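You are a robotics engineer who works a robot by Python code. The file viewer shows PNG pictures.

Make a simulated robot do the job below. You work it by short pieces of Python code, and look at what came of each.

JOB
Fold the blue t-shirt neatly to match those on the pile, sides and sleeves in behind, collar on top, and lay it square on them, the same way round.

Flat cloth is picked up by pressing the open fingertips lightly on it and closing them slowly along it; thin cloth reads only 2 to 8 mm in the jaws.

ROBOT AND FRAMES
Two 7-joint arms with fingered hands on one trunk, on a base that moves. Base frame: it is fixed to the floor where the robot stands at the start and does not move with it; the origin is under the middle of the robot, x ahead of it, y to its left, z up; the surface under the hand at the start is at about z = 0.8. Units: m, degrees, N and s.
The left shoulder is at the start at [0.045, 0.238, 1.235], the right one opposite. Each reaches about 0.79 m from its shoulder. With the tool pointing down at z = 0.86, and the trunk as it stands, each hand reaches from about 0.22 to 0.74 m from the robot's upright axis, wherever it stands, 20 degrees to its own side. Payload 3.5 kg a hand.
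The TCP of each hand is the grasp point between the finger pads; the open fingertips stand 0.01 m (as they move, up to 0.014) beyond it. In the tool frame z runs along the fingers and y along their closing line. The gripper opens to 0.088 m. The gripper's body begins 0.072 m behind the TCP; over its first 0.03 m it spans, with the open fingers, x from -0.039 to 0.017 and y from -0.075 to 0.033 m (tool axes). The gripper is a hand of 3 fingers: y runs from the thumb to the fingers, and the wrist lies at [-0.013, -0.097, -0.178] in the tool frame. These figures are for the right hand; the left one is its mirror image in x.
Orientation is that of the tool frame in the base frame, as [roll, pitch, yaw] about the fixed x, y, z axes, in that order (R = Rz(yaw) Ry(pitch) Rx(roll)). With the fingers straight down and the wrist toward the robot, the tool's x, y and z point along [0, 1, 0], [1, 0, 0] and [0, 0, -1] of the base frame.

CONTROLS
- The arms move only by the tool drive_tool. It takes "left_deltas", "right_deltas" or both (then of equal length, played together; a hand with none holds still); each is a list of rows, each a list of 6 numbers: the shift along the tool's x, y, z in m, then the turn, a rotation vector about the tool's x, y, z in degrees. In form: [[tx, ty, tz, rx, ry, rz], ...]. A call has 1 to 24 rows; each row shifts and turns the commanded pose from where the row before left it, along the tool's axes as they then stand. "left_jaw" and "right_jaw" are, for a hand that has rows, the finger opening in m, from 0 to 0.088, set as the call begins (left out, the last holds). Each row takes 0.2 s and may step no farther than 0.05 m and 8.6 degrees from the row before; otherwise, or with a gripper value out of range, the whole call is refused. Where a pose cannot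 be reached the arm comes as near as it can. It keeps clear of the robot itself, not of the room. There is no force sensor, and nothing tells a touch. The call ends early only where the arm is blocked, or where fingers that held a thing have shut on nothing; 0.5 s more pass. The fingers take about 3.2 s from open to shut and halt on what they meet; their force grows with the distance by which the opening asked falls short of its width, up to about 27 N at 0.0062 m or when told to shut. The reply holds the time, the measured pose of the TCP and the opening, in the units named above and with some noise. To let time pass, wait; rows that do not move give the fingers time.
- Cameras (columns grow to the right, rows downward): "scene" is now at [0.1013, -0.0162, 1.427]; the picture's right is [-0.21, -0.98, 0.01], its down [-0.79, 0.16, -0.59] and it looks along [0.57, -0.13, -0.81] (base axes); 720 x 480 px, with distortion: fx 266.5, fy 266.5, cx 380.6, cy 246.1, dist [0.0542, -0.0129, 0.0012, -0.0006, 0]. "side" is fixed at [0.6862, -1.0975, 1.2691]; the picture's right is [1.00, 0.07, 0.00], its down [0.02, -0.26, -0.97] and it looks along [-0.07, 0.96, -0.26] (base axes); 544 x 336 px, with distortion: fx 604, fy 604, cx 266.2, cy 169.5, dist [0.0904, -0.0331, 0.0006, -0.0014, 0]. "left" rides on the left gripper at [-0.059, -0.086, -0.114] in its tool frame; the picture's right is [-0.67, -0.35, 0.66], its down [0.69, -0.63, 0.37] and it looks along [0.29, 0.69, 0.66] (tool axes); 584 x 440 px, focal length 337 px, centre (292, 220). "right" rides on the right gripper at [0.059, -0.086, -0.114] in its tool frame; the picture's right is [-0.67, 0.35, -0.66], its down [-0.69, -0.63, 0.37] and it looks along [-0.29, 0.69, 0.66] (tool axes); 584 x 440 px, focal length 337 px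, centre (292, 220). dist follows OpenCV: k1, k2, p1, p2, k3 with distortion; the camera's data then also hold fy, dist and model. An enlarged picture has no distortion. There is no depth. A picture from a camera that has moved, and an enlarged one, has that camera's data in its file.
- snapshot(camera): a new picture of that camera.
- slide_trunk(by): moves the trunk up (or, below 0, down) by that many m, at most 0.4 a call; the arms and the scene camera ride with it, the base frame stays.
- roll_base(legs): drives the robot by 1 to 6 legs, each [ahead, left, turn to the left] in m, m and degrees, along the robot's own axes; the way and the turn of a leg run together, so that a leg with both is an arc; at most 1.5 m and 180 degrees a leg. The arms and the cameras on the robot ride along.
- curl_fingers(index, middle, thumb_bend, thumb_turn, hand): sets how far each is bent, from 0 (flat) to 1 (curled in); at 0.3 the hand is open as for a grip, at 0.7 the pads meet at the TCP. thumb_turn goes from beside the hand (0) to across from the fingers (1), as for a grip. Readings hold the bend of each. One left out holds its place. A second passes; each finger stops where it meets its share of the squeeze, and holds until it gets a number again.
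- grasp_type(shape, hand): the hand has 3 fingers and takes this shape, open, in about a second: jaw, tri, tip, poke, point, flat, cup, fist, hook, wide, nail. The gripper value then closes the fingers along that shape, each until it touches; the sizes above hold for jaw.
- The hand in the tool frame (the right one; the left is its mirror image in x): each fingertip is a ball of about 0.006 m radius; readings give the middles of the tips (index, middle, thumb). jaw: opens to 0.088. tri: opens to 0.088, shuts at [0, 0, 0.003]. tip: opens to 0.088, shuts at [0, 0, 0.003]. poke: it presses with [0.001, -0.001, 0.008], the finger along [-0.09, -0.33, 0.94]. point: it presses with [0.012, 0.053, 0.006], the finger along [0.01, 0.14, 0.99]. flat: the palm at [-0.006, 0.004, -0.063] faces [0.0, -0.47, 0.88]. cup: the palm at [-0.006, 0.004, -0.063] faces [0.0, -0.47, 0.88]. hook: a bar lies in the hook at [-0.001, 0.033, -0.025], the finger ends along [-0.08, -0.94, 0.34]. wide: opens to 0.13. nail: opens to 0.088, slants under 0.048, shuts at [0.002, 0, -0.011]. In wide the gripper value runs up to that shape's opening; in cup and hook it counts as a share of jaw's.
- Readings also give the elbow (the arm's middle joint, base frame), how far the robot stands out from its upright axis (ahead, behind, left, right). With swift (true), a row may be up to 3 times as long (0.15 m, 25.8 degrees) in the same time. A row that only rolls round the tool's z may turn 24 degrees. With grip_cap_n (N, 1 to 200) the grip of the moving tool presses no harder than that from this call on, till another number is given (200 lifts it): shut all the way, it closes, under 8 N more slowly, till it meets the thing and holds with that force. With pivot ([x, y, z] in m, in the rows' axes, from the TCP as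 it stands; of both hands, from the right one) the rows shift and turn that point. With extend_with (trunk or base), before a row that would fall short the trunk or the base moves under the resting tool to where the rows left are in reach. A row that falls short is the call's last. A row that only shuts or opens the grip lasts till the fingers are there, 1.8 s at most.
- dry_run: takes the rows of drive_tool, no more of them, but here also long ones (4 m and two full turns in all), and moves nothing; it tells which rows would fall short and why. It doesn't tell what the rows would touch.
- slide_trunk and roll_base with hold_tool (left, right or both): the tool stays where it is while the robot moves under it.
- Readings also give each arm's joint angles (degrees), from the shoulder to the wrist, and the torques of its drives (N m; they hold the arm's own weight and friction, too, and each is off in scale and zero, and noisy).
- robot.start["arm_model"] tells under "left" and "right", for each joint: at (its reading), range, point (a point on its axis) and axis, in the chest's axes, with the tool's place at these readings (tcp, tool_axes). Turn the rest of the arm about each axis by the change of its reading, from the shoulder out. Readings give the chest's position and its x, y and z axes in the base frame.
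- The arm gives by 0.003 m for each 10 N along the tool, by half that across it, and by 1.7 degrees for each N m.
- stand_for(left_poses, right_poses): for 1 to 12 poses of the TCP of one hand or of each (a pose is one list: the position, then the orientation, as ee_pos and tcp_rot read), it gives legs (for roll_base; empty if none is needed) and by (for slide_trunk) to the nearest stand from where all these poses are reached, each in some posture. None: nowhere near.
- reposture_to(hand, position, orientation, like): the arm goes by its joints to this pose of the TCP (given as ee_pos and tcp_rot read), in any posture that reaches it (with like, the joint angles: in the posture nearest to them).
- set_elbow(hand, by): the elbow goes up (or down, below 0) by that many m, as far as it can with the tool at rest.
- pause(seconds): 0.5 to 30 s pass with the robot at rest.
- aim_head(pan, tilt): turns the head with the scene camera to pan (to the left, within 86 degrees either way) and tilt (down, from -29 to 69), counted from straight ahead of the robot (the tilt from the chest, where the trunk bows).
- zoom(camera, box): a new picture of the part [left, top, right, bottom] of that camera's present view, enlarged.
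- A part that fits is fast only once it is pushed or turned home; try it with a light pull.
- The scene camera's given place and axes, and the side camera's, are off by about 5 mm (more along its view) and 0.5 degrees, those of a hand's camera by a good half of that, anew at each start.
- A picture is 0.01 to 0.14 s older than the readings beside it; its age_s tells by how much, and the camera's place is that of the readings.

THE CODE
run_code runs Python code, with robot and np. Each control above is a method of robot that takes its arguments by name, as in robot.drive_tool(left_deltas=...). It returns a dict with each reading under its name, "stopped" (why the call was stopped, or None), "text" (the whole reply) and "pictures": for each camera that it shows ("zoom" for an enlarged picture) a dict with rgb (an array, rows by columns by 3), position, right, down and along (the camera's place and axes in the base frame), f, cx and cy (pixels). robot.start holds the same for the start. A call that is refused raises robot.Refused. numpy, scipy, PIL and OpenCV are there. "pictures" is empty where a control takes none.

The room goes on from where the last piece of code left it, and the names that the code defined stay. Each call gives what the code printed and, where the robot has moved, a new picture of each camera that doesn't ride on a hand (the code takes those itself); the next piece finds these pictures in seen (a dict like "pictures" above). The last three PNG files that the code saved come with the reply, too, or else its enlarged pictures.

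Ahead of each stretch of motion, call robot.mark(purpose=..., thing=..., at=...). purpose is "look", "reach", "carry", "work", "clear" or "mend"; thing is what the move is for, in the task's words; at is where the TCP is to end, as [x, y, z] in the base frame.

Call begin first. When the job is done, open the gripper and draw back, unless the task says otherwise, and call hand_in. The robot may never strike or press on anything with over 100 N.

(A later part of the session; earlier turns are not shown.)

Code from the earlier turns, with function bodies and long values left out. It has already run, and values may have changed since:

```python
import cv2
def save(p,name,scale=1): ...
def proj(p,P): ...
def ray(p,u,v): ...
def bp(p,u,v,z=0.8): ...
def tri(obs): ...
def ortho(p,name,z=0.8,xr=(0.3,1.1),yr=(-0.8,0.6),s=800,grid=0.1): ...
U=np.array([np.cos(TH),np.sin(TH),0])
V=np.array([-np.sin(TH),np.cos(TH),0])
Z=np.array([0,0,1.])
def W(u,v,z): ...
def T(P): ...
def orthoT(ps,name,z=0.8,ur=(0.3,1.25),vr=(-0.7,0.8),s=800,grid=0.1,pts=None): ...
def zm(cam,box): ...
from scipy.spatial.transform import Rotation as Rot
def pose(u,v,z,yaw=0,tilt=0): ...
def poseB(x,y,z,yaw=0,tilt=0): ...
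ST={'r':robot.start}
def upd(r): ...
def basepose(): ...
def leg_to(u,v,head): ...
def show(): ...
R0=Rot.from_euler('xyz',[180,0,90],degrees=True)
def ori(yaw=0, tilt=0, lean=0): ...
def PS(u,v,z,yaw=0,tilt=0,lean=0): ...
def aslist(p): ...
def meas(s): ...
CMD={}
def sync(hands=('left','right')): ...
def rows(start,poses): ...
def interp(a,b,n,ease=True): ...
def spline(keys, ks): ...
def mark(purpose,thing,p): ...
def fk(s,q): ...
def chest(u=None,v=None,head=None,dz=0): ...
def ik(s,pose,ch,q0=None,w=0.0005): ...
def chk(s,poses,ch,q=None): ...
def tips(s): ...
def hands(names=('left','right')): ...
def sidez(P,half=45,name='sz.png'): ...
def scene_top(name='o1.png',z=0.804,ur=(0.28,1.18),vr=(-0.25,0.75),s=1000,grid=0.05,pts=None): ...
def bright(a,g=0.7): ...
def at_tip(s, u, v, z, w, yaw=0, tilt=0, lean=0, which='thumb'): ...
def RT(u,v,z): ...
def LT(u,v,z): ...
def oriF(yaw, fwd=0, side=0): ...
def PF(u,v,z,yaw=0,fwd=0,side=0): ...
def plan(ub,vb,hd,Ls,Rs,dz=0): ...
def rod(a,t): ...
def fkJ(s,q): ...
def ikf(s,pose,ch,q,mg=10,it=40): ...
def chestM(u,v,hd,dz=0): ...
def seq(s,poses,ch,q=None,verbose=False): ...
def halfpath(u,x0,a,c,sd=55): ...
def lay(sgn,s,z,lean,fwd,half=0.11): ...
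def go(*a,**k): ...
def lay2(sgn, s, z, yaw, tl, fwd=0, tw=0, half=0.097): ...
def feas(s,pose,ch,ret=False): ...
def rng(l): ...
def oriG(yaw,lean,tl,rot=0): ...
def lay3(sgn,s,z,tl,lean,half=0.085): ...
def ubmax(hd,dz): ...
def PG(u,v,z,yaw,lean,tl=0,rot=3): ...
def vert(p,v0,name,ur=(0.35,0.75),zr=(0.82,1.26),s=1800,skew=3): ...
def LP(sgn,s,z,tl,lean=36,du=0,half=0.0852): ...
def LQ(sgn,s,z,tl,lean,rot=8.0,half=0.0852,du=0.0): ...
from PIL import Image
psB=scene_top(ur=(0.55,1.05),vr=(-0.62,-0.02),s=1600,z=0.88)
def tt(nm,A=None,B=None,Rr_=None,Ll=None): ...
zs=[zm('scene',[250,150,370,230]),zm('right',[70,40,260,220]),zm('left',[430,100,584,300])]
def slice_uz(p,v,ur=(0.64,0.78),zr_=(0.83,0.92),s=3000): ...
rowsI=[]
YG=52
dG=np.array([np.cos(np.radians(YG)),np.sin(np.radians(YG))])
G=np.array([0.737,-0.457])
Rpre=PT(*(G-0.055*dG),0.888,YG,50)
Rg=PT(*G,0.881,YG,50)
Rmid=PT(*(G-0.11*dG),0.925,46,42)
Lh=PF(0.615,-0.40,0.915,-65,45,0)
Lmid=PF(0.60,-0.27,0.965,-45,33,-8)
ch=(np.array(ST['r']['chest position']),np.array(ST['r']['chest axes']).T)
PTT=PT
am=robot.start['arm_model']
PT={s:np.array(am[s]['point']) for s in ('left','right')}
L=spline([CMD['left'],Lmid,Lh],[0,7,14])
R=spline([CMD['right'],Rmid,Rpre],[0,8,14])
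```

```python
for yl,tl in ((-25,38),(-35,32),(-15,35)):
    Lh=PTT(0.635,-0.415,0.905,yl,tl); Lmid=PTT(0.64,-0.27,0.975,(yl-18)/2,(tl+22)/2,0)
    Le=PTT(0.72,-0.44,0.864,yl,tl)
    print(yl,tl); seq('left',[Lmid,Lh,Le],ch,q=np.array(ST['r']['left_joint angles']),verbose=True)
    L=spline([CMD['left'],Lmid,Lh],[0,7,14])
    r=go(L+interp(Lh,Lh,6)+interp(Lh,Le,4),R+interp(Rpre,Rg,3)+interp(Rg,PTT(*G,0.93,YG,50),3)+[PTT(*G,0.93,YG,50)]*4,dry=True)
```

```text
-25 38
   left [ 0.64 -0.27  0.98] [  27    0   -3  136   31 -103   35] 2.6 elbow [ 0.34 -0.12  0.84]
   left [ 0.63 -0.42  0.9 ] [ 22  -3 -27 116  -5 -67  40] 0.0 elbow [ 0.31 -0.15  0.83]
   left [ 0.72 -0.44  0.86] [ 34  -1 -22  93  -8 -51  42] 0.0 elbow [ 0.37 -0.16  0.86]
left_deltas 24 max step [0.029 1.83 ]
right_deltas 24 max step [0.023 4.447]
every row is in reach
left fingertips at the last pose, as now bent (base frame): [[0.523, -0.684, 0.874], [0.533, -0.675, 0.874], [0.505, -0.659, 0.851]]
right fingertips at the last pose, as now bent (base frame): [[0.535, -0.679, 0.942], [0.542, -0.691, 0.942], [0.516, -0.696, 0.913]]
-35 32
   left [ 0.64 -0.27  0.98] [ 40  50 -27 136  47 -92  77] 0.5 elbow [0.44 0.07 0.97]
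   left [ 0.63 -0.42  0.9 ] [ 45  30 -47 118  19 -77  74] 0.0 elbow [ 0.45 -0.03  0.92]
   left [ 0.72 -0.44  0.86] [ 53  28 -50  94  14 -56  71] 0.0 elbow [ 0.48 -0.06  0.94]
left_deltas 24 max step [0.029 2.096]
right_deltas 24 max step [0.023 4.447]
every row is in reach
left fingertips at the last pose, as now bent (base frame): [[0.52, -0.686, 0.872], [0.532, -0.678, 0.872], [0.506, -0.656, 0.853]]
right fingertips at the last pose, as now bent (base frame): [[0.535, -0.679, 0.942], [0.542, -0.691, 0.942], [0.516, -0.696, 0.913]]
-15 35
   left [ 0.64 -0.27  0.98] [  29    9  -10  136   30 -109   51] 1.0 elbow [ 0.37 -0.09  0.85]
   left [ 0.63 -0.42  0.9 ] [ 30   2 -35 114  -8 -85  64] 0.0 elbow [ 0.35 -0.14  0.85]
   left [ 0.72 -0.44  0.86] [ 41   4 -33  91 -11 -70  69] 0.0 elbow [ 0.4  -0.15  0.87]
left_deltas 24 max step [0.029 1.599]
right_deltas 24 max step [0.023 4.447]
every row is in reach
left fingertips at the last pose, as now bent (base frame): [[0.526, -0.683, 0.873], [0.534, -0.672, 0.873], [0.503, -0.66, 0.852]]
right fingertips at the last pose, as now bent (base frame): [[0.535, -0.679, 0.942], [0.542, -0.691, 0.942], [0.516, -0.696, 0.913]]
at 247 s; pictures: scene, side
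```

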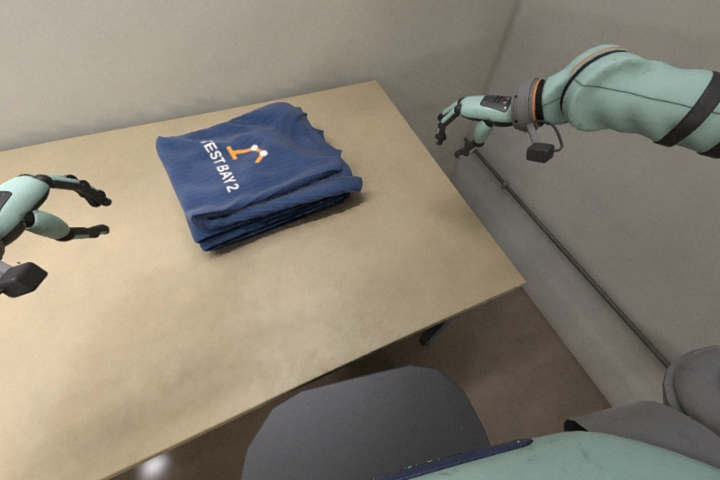

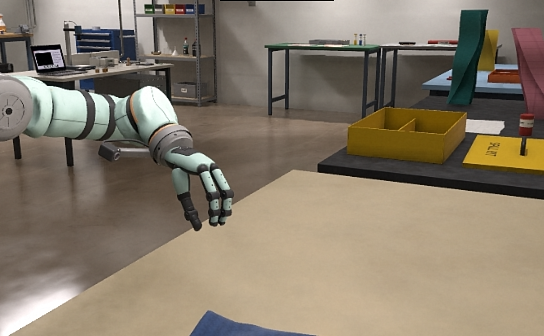

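```python
Lmid=PTT(0.635,-0.27,0.96,-30,28)
L=interp(CMD['left'],Lmid,12); R=spline([CMD['right'],Rmid,Rpre],[0,7,12])
mark('reach','blue t-shirt',Rpre)
go(L,R,lj=0.012,rj=0.04); show()
z1=zm('scene',[290,125,410,205]); z2=zm('right',[180,150,420,370]); z3=zm('left',[200,100,584,400])
Image.fromarray(bright(z1['rgb'])).resize((1440,960),Image.LANCZOS).save('z1.png')
Image.fromarray(np.hstack([bright(z3['rgb']),bright(z2['rgb'])])).resize((1752,660),Image.LANCZOS).save('z2.png')
print(tips('right'))
```

```text
left err mm [ 0.6  0.3 -0.5] deg 0.17 w 0.0136
right err mm [1.  0.1 0.4] deg 0.33 w 0.0391
t 251.0 base uv [ 0.12  -0.307] -33.4 chest [ 0.143 -0.313  1.127] [ 0.14  -0.092  0.986] trunk [-0.205, 0.25]
left uvz [ 0.6356 -0.2697  0.9595] rot [152.1, 0.1, 39.1] w 0.0136 elbow [0.431 0.086 0.968]
   q [37.0, 53.1, -28.4, 136.9, 43.0, -83.5, 74.7] tau [7.61, 4.37, 4.01, 2.57, -0.36, 0.13, -0.03] tips [[-0.0047, 0.0121, 0.0031], [0.0095, 0.0121, 0.0033], [-0.0003, -0.0126, 0.0028]]
right uvz [ 0.7042 -0.5003  0.8884] rot [130.3, -0.1, 121.1] w 0.0391 elbow [ 0.306 -0.714  0.925]
   q [44.4, 31.7, -25.8, 75.6, 131.9, -45.6, -65.1] tau [14.67, 6.37, 5.95, 2.12, 0.48, 0.23, 0.18] tips [[0.005, 0.0262, 0.0034], [-0.0095, 0.0264, 0.003], [0.0004, -0.0256, 0.002]]
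[array([ 0.49226394, -0.70505272,  0.90619152]), array([ 0.49960358, -0.71755995,  0.90657747]), array([ 0.4650028 , -0.72679116,  0.86758284])]
at 251 s; pictures: scene, side, z1.png, z2.png
```

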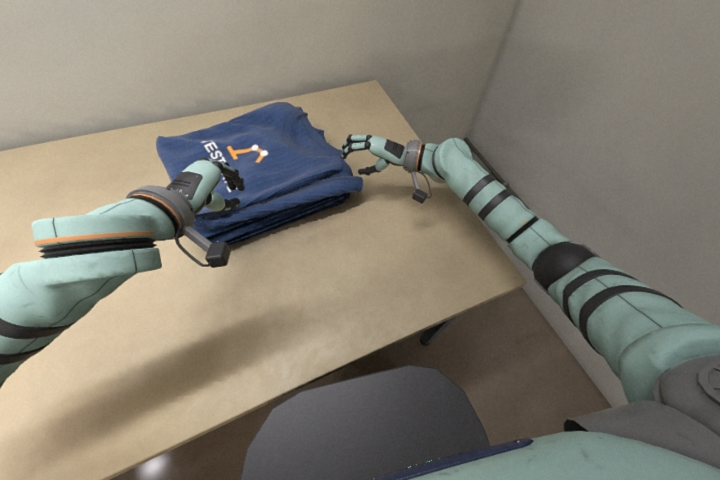

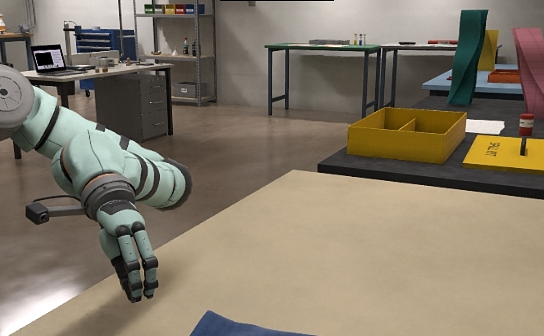

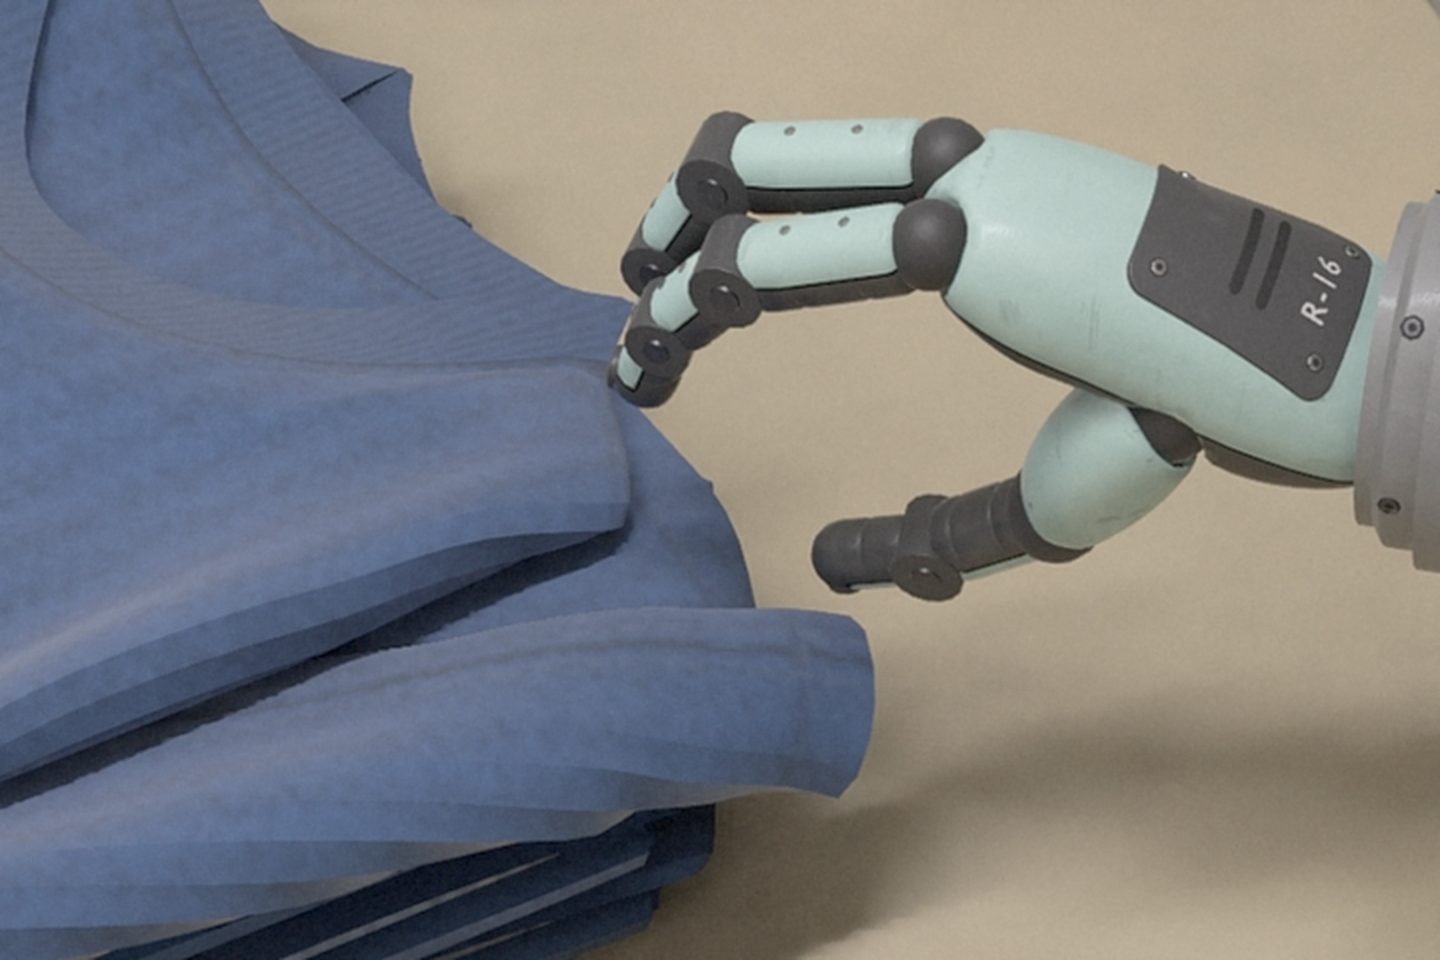

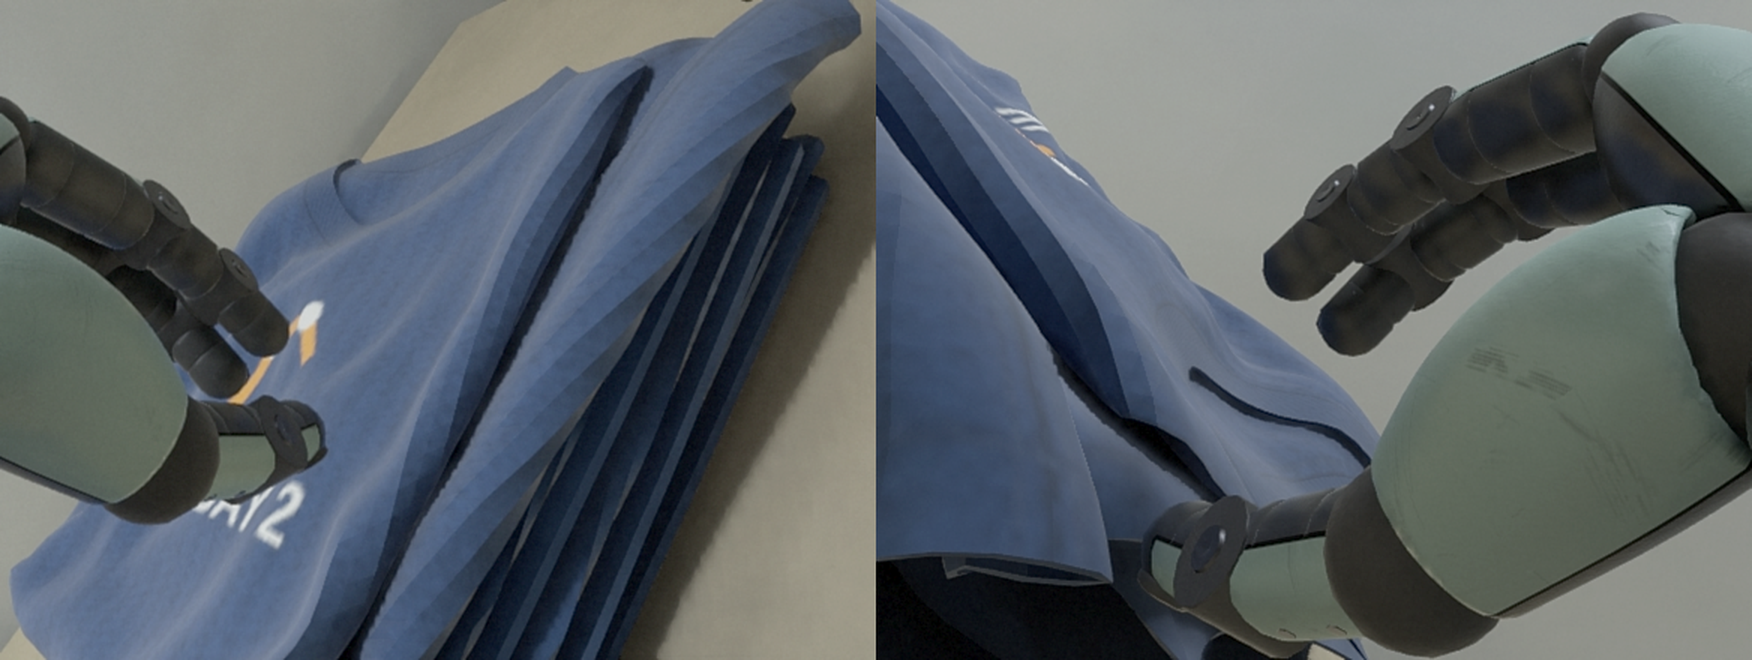

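```python
X,e=tri([(z1,628/2,527/2),(z2,(1122-876)/1.5,415/1.5),(z3,652/1.5,68/1.5)]); print(np.round(T(X),4),e)
X,e=tri([(z1,628/2,527/2),(z2,(1122-876)/1.5,415/1.5)]); print(np.round(T(X),4),e)
th=tips('right')[2]; print(np.round(T(th),4),proj(z1,th)[0]*2,proj(z2,th)[0]*1.5+[876,0])
# planned thumb path overlay
a=np.ascontiguousarray(bright(z1['rgb'])); b=np.ascontiguousarray(bright(z2['rgb']))
off=th-CMD['right'][0]
for t in np.linspace(0,1,6):
    P=(1-t)*Rpre[0]+t*Rg[0]+off
    if t>0: P[2]=Rg[0][2]+off[2]
    for im,z in ((a,z1),(b,z2)):
        uv,d=proj(z,P); cv2.circle(im,tuple(int(x) for x in uv),int(z['f']*0.006/d),(255,255,0),1)
Image.fromarray(a).resize((1080,723)).save('z1.png'); Image.fromarray(b).resize((1168,880)).save('z2.png')
```

```text
[ 0.7164 -0.4776  0.8691] [array([-3.5, -1.6]), array([-1.9,  2.5]), array([ 1.4, -1.8])]
[ 0.7146 -0.4785  0.87  ] [array([ 0.1, -0.8]), array([-1.1, -0. ])]
[ 0.6946 -0.5119  0.8676] [831.64761562 557.99465316] [1166.51704944  543.55213461]
at 251 s; pictures: z1.png, z2.png
```

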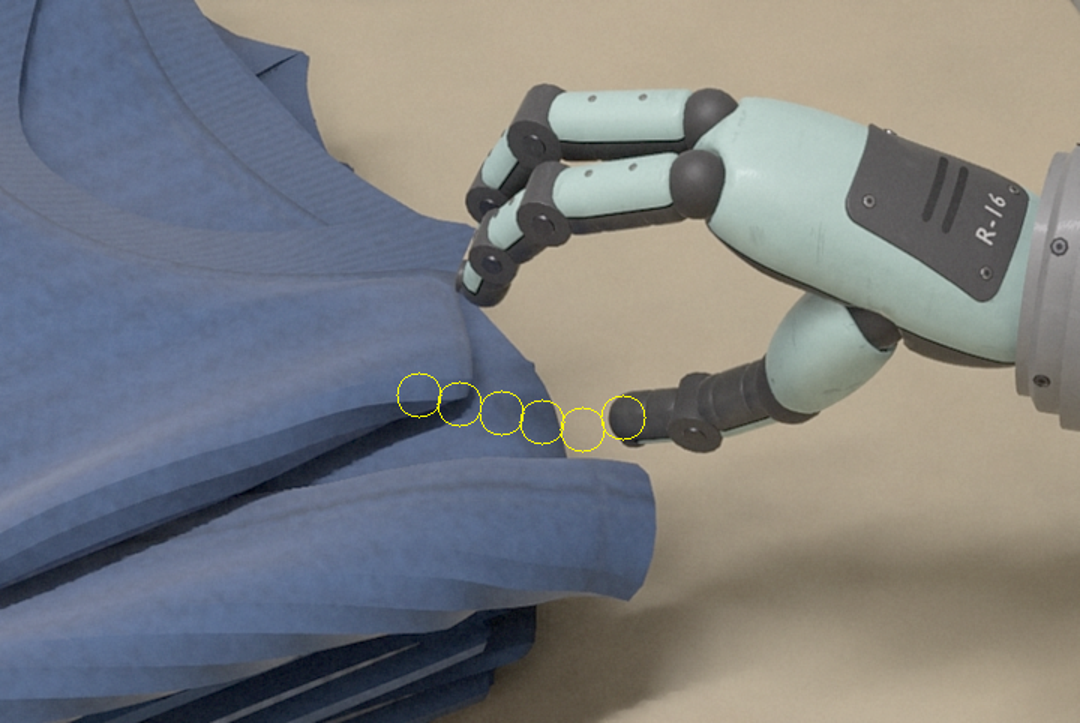

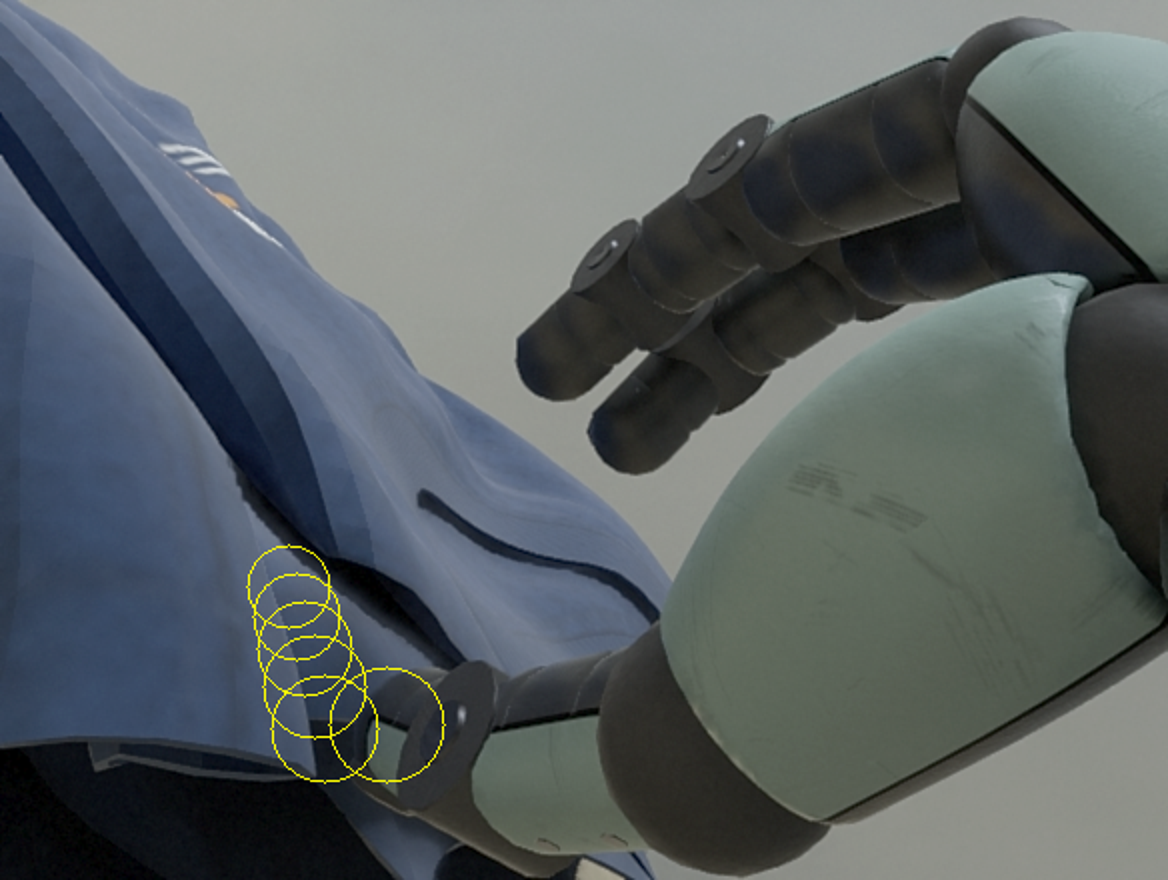

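```python
G=np.array([0.738,-0.453])
Rg=PTT(*G,0.882,YG,50); Rk=PTT(*(G-0.03*dG),0.8825,YG,50)
mark('reach','blue t-shirt',Rg)
go(None,spline([CMD['right'],Rk,Rg],[0,2,5]))
def look3(b1=[270,115,400,200],b2=[150,130,420,380],b3=[300,40,584,300]):
    global z1,z2,z3
    z1=zm('scene',b1); z2=zm('right',b2); z3=zm('left',b3)
    Image.fromarray(bright(z1['rgb'])).resize((1440,964),Image.LANCZOS).save('z1.png')
    Image.fromarray(np.hstack([bright(z3['rgb']),bright(z2['rgb'])])).resize((1752,660),Image.LANCZOS).save('z2.png')
look3()
```

```text
right err mm [ 0.3 -0.6  1.3] deg 0.46 w 0.0403
at 253 s; pictures: scene, side, z1.png, z2.png
```

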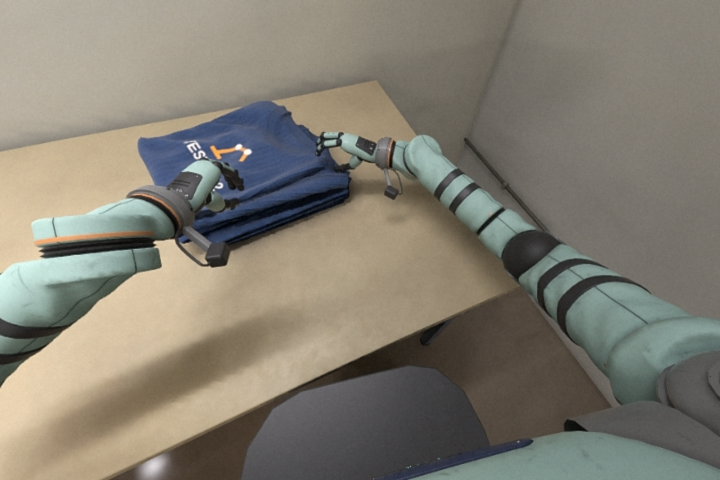

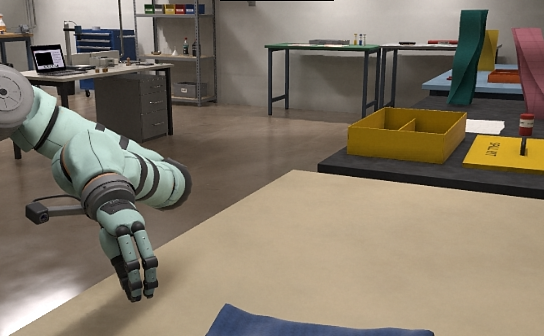

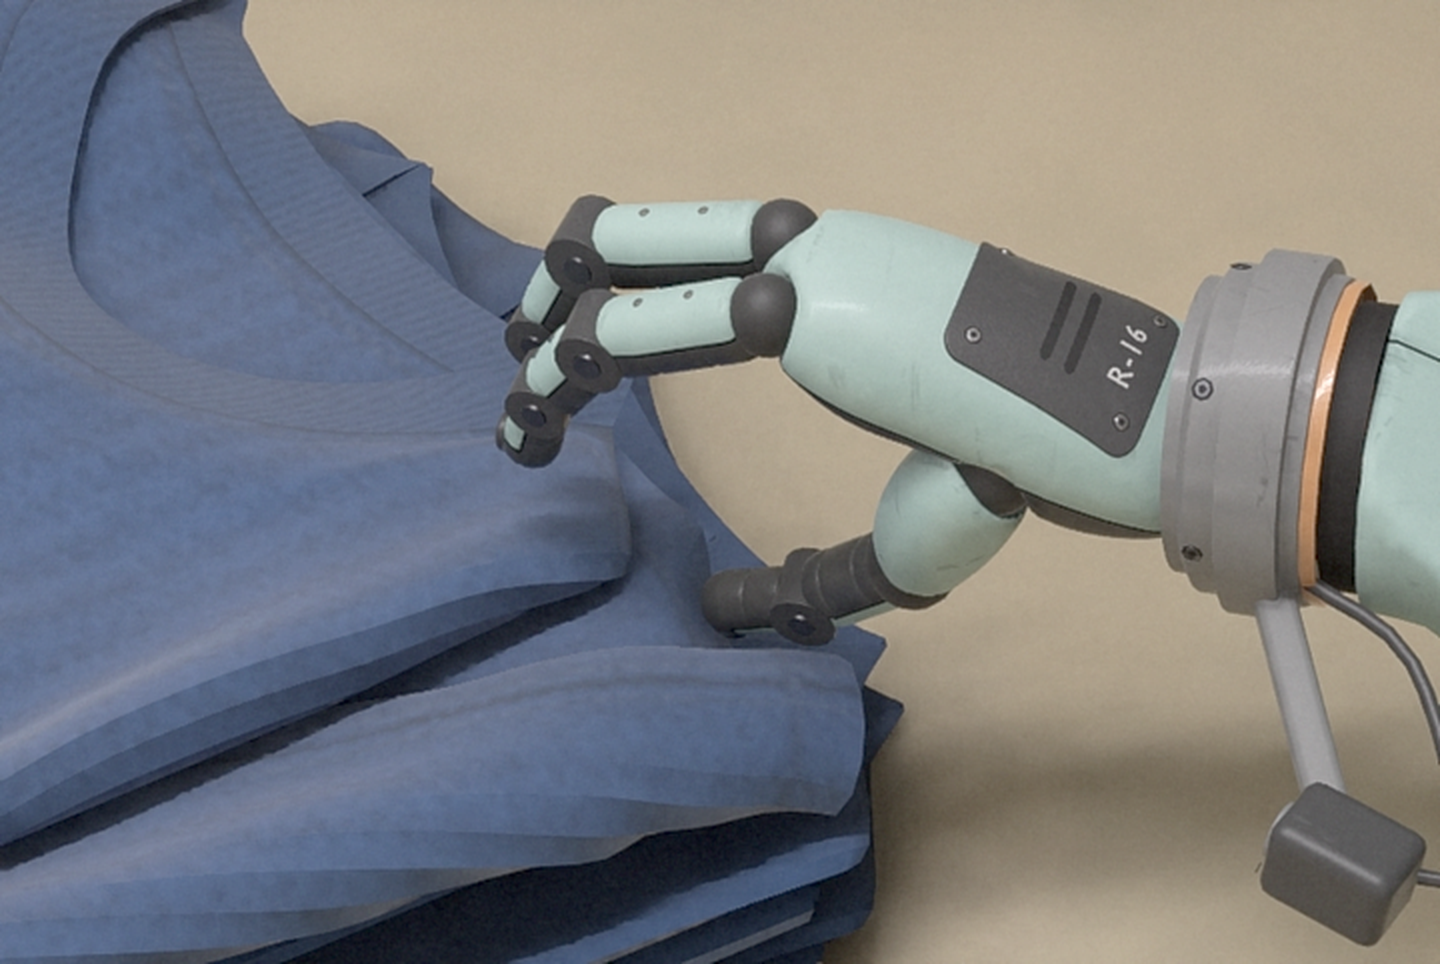

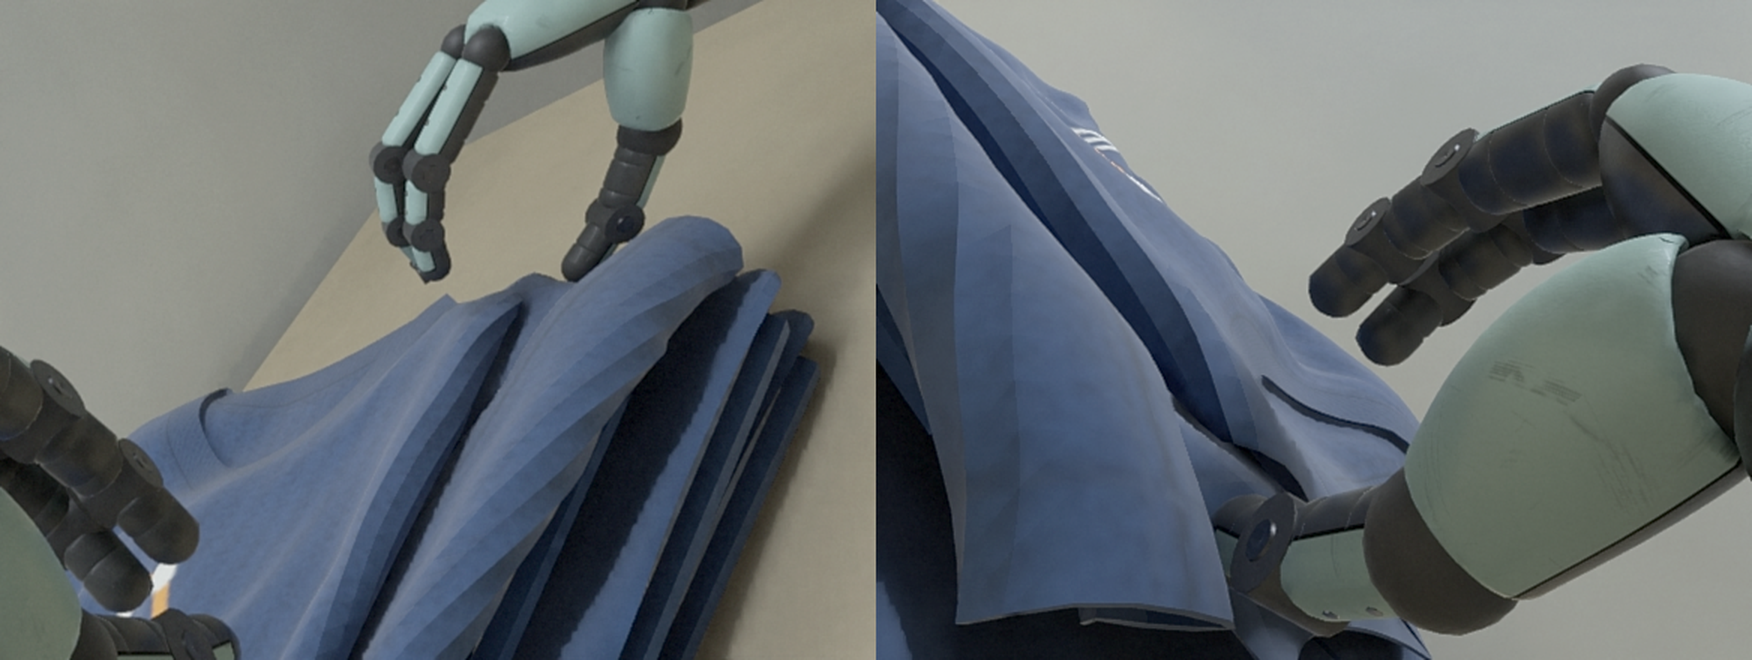

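```python
show()
psC=scene_top(name='o2.png',ur=(0.55,1.05),vr=(-0.62,-0.02),s=1600,z=0.845)
orthoT(psB,'o1.png',z=0.845,ur=(0.55,1.05),vr=(-0.62,-0.02),s=1600,grid=0.05)
hl,hr=hands()
print([np.round(T(t),4) for t in tips('right')])
```

```text
t 252.5 base uv [ 0.12  -0.307] -33.4 chest [ 0.142 -0.314  1.127] [ 0.14  -0.092  0.986] trunk [-0.205, 0.25]
left uvz [ 0.6352 -0.2696  0.9599] rot [152.1, 0.1, 39.1] w 0.0136 elbow [0.431 0.087 0.969]
   q [37.0, 53.2, -28.4, 136.9, 43.1, -83.4, 74.6] tau [7.8, 4.91, 4.1, 2.69, -0.33, 0.15, -0.01] tips [[-0.0047, 0.0121, 0.0031], [0.0095, 0.0121, 0.0033], [-0.0003, -0.0126, 0.0028]]
right uvz [ 0.7383 -0.4536  0.8833] rot [130.4, -0.1, 121.2] w 0.0403 elbow [ 0.343 -0.676  0.932]
   q [51.0, 24.3, -28.5, 65.9, 130.3, -43.4, -68.4] tau [15.3, 3.77, 3.45, 1.92, 0.32, 0.1, 0.14] tips [[0.005, 0.0262, 0.0034], [-0.0095, 0.0264, 0.003], [0.0004, -0.0256, 0.002]]
[array([ 0.7464, -0.4351,  0.9011]), array([ 0.7577, -0.4442,  0.9014]), array([ 0.7287, -0.4653,  0.8625])]
at 253 s; pictures: o2.png, o1.png, hands.png
```

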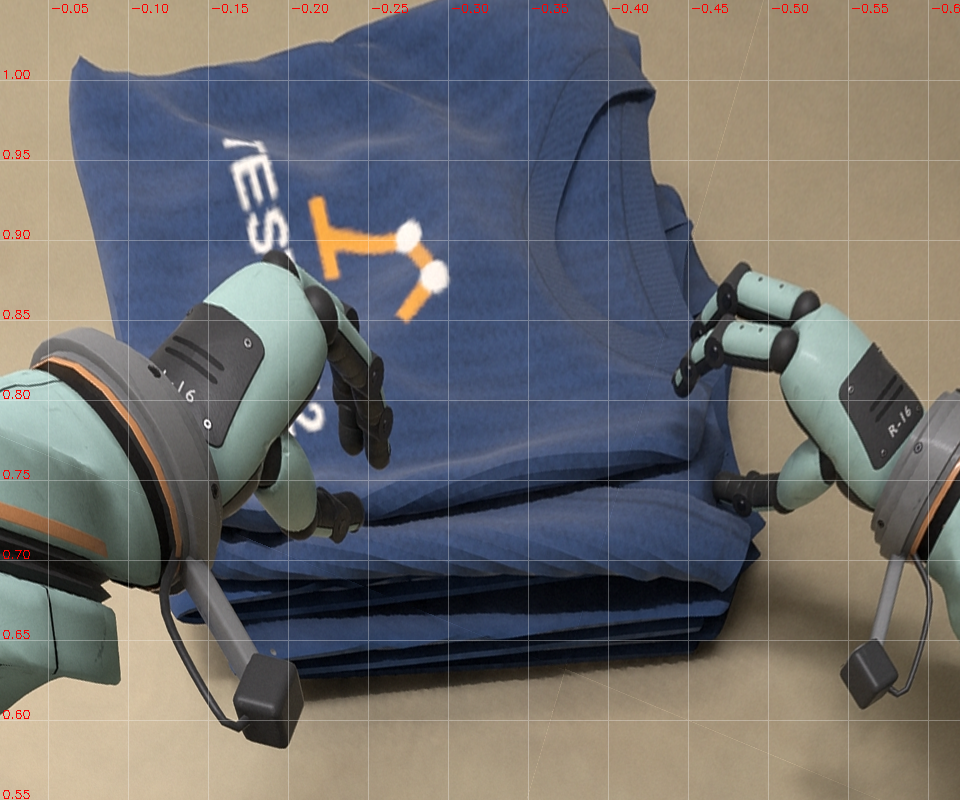

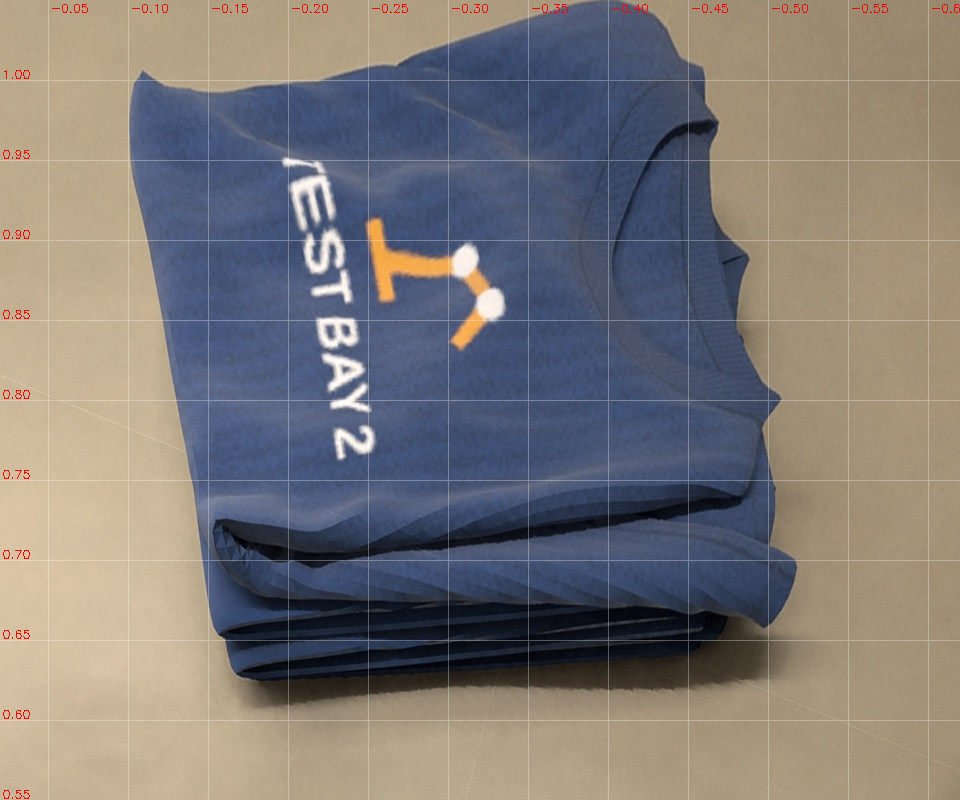

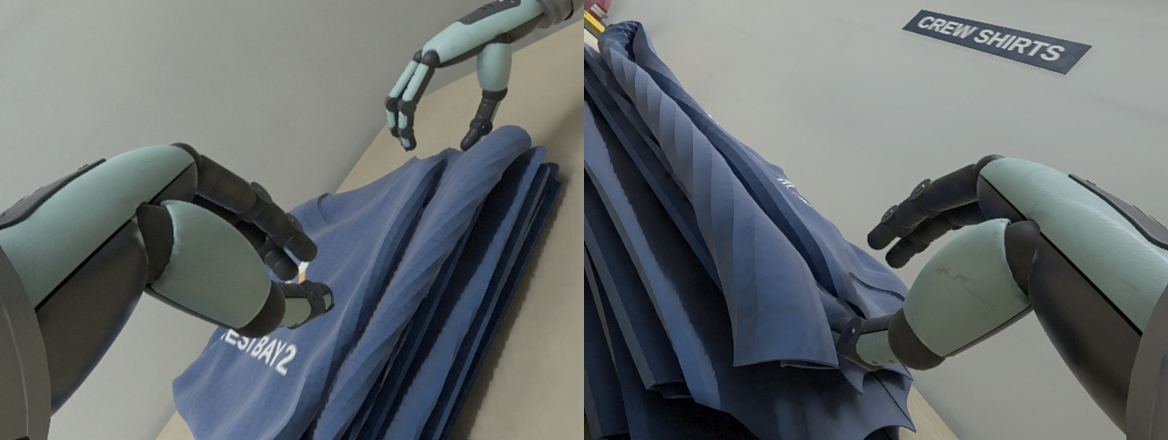

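```python
Lp0=PF(0.855,-0.015,0.885,8,15,-42)
Lv=PF(0.74,-0.10,0.975,-8,20,-22)
seq('left',[Lv,Lp0,PF(0.87,-0.07,0.846,8,15,-42),PF(0.86,-0.13,0.846,6,15,-42)],ch,q=np.array(ST['r']['left_joint angles']),verbose=True)
Lw=PF(0.82,-0.025,0.94,3,17,-36)
L=spline([CMD['left'],Lv,Lw,Lp0],[0,6,10,13])
Rup=(CMD['right'][0]+np.array([0,0,0.006]),CMD['right'][1])
R=interp(CMD['right'],Rup,2)+[Rup]*11
r=go(L+interp(Lp0,PF(0.87,-0.07,0.846,8,15,-42),3)+interp(PF(0.87,-0.07,0.846,8,15,-42),PF(0.86,-0.13,0.846,6,15,-42),3),R+[Rup]*6,dry=True)
# thumb knuckle
X,e=tri([(z1,802/2,622/2),(z2,(1256-876)/1.5,553/1.5),(z3,625/1.5,221/1.5)]); print('knuckle disc',np.round(T(X),4),e)
```

```text
left [ 0.74 -0.1   0.98] [ 24  71  -8 116  58 -58  75] 0.3 elbow [0.38 0.16 1.03]
   left [ 0.86 -0.01  0.88] [ 38  61 -18  67  94 -39  40] 0.2 elbow [0.43 0.11 1.01]
   left [ 0.87 -0.07  0.85] [ 42  54 -24  63  83 -34  44] 0.2 elbow [0.45 0.08 0.99]
   left [ 0.86 -0.13  0.85] [ 42  51 -27  71  67 -33  61] 0.2 elbow [0.45 0.07 0.98]
left_deltas 19 max step [0.038 5.636]
right_deltas 19 max step [0.003 0.   ]
every row is in reach
left fingertips at the last pose, as now bent (base frame): [[0.768, -0.437, 0.849], [0.77, -0.427, 0.839], [0.744, -0.43, 0.843]]
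right fingertips at the last pose, as now bent (base frame): [[0.541, -0.673, 0.906], [0.549, -0.685, 0.906], [0.515, -0.695, 0.867]]
knuckle disc [ 0.7131 -0.4787  0.8684] [array([ 0.3, -4.8]), array([ 1.5, -4.3]), array([4.1, 2.5])]
at 253 s; pictures: scene, side
```

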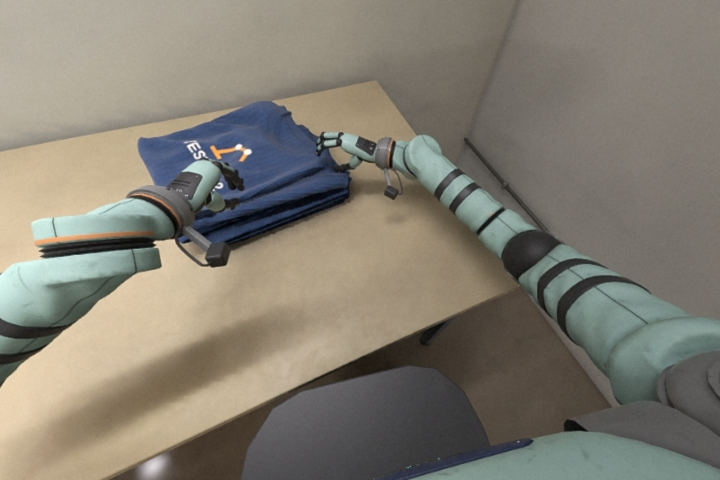

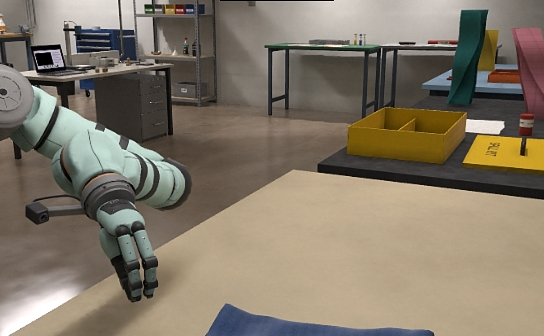

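```python
Lp0=PTT(0.865,-0.02,0.875,8,0,-42); La=PTT(0.875,-0.075,0.846,8,0,-42); Lb=PTT(0.865,-0.135,0.846,5.5,0,-42)
Lv=PTT(0.74,-0.10,0.975,-10,15,-20); Lw=PTT(0.83,-0.025,0.935,4,4,-37)
seq('left',[Lv,Lw,Lp0,La,Lb],ch,q=np.array(ST['r']['left_joint angles']),verbose=True)
L=spline([CMD['left'],Lv,Lw,Lp0],[0,6,10,13])
r=go(L+interp(Lp0,La,3)+interp(La,Lb,3),R+[Rup]*6,dry=True)
for t in ([-0.005,0.049,0.002],[0.009,0.05,0.003],[0,-0.05,0.001]): print(np.round(T(La[0]+La[1].apply(t)),4))
```

```text
left [ 0.74 -0.1   0.98] [ 30  77 -13 108  80 -53  56] 0.0 elbow [0.39 0.16 1.07]
   left [ 0.83 -0.03  0.94] [ 41  67 -18  72 104 -54  36] 0.3 elbow [0.43 0.13 1.04]
   left [ 0.86 -0.02  0.88] [ 48  56 -18  50 108 -54  25] 0.1 elbow [0.46 0.08 1.01]
   left [ 0.88 -0.07  0.85] [ 50  51 -22  50 101 -48  28] 0.2 elbow [0.48 0.05 1.  ]
   left [ 0.86 -0.14  0.85] [ 50  49 -27  58  94 -45  37] 0.1 elbow [0.48 0.05 0.99]
left_deltas 19 max step [0.037 6.512]
right_deltas 19 max step [0.003 0.   ]
every row is in reach
left fingertips at the last pose, as now bent (base frame): [[0.77, -0.445, 0.847], [0.772, -0.435, 0.837], [0.747, -0.434, 0.844]]
right fingertips at the last pose, as now bent (base frame): [[0.541, -0.673, 0.906], [0.549, -0.685, 0.906], [0.515, -0.695, 0.867]]
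[ 0.9242 -0.0732  0.8479]
[ 0.9239 -0.0634  0.8377]
[ 0.8256 -0.0826  0.8453]
at 253 s; pictures: scene, side
```

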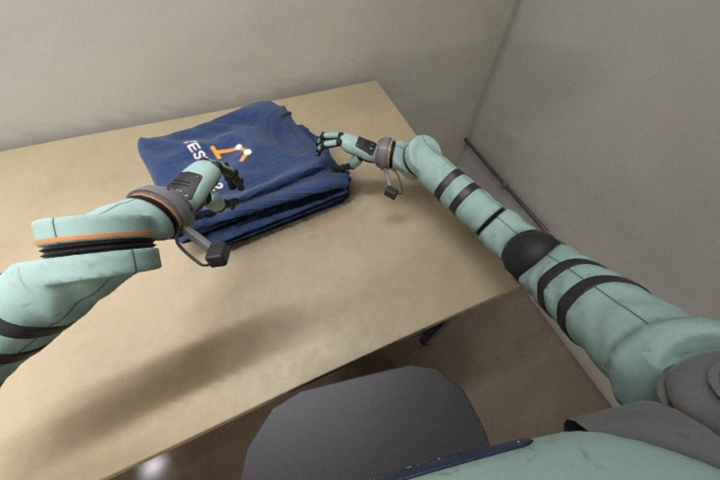

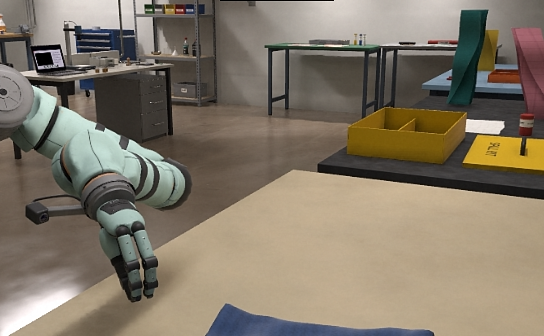

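```python
mark('mend',"pile's top shirt",Lp0)
go(L,R,lj=0.088); show()
zC=zm('scene',[125,90,375,260]); zl=zm('left',[150,0,584,440]); zs_=zm('side',[150,236,450,336])
Image.fromarray(bright(zC['rgb'])).resize((1440,964),Image.LANCZOS).save('z1.png')
Image.fromarray(bright(zl['rgb'])).resize((1168,880),Image.LANCZOS).save('z2.png')
hl,hr=hands()
```

```text
left err mm [ 1.2 -0.2 -1. ] deg 0.36 w 0.0831
right err mm [ 1.6  0.8 -0.2] deg 0.32 w 0.0403
t 256.2 base uv [ 0.12  -0.307] -33.4 chest [ 0.144 -0.313  1.127] [ 0.141 -0.092  0.986] trunk [-0.205, 0.25]
left uvz [ 0.8662 -0.0202  0.874 ] rot [-180.0, 42.3, 76.8] w 0.0831 elbow [0.462 0.081 1.005]
   q [46.1, 54.8, -13.1, 52.2, 104.3, -56.8, 26.8] tau [10.42, 10.35, 3.37, 3.87, 0.26, 0.33, -0.04] tips [[-0.0049, 0.0502, 0.001], [0.0084, 0.0503, 0.0047], [-0.0006, -0.05, 0.0007]]
right uvz [ 0.7396 -0.4522  0.8878] rot [130.3, -0.1, 121.0] w 0.0403 elbow [ 0.343 -0.677  0.933]
   q [51.2, 24.7, -28.7, 66.8, 129.9, -42.8, -67.6] tau [15.6, 5.7, 5.52, 2.33, 0.51, 0.21, 0.17] tips [[0.005, 0.0262, 0.0034], [-0.0095, 0.0264, 0.003], [0.0004, -0.0256, 0.002]]
at 256 s; pictures: scene, side, z1.png, z2.png, hands.png
```

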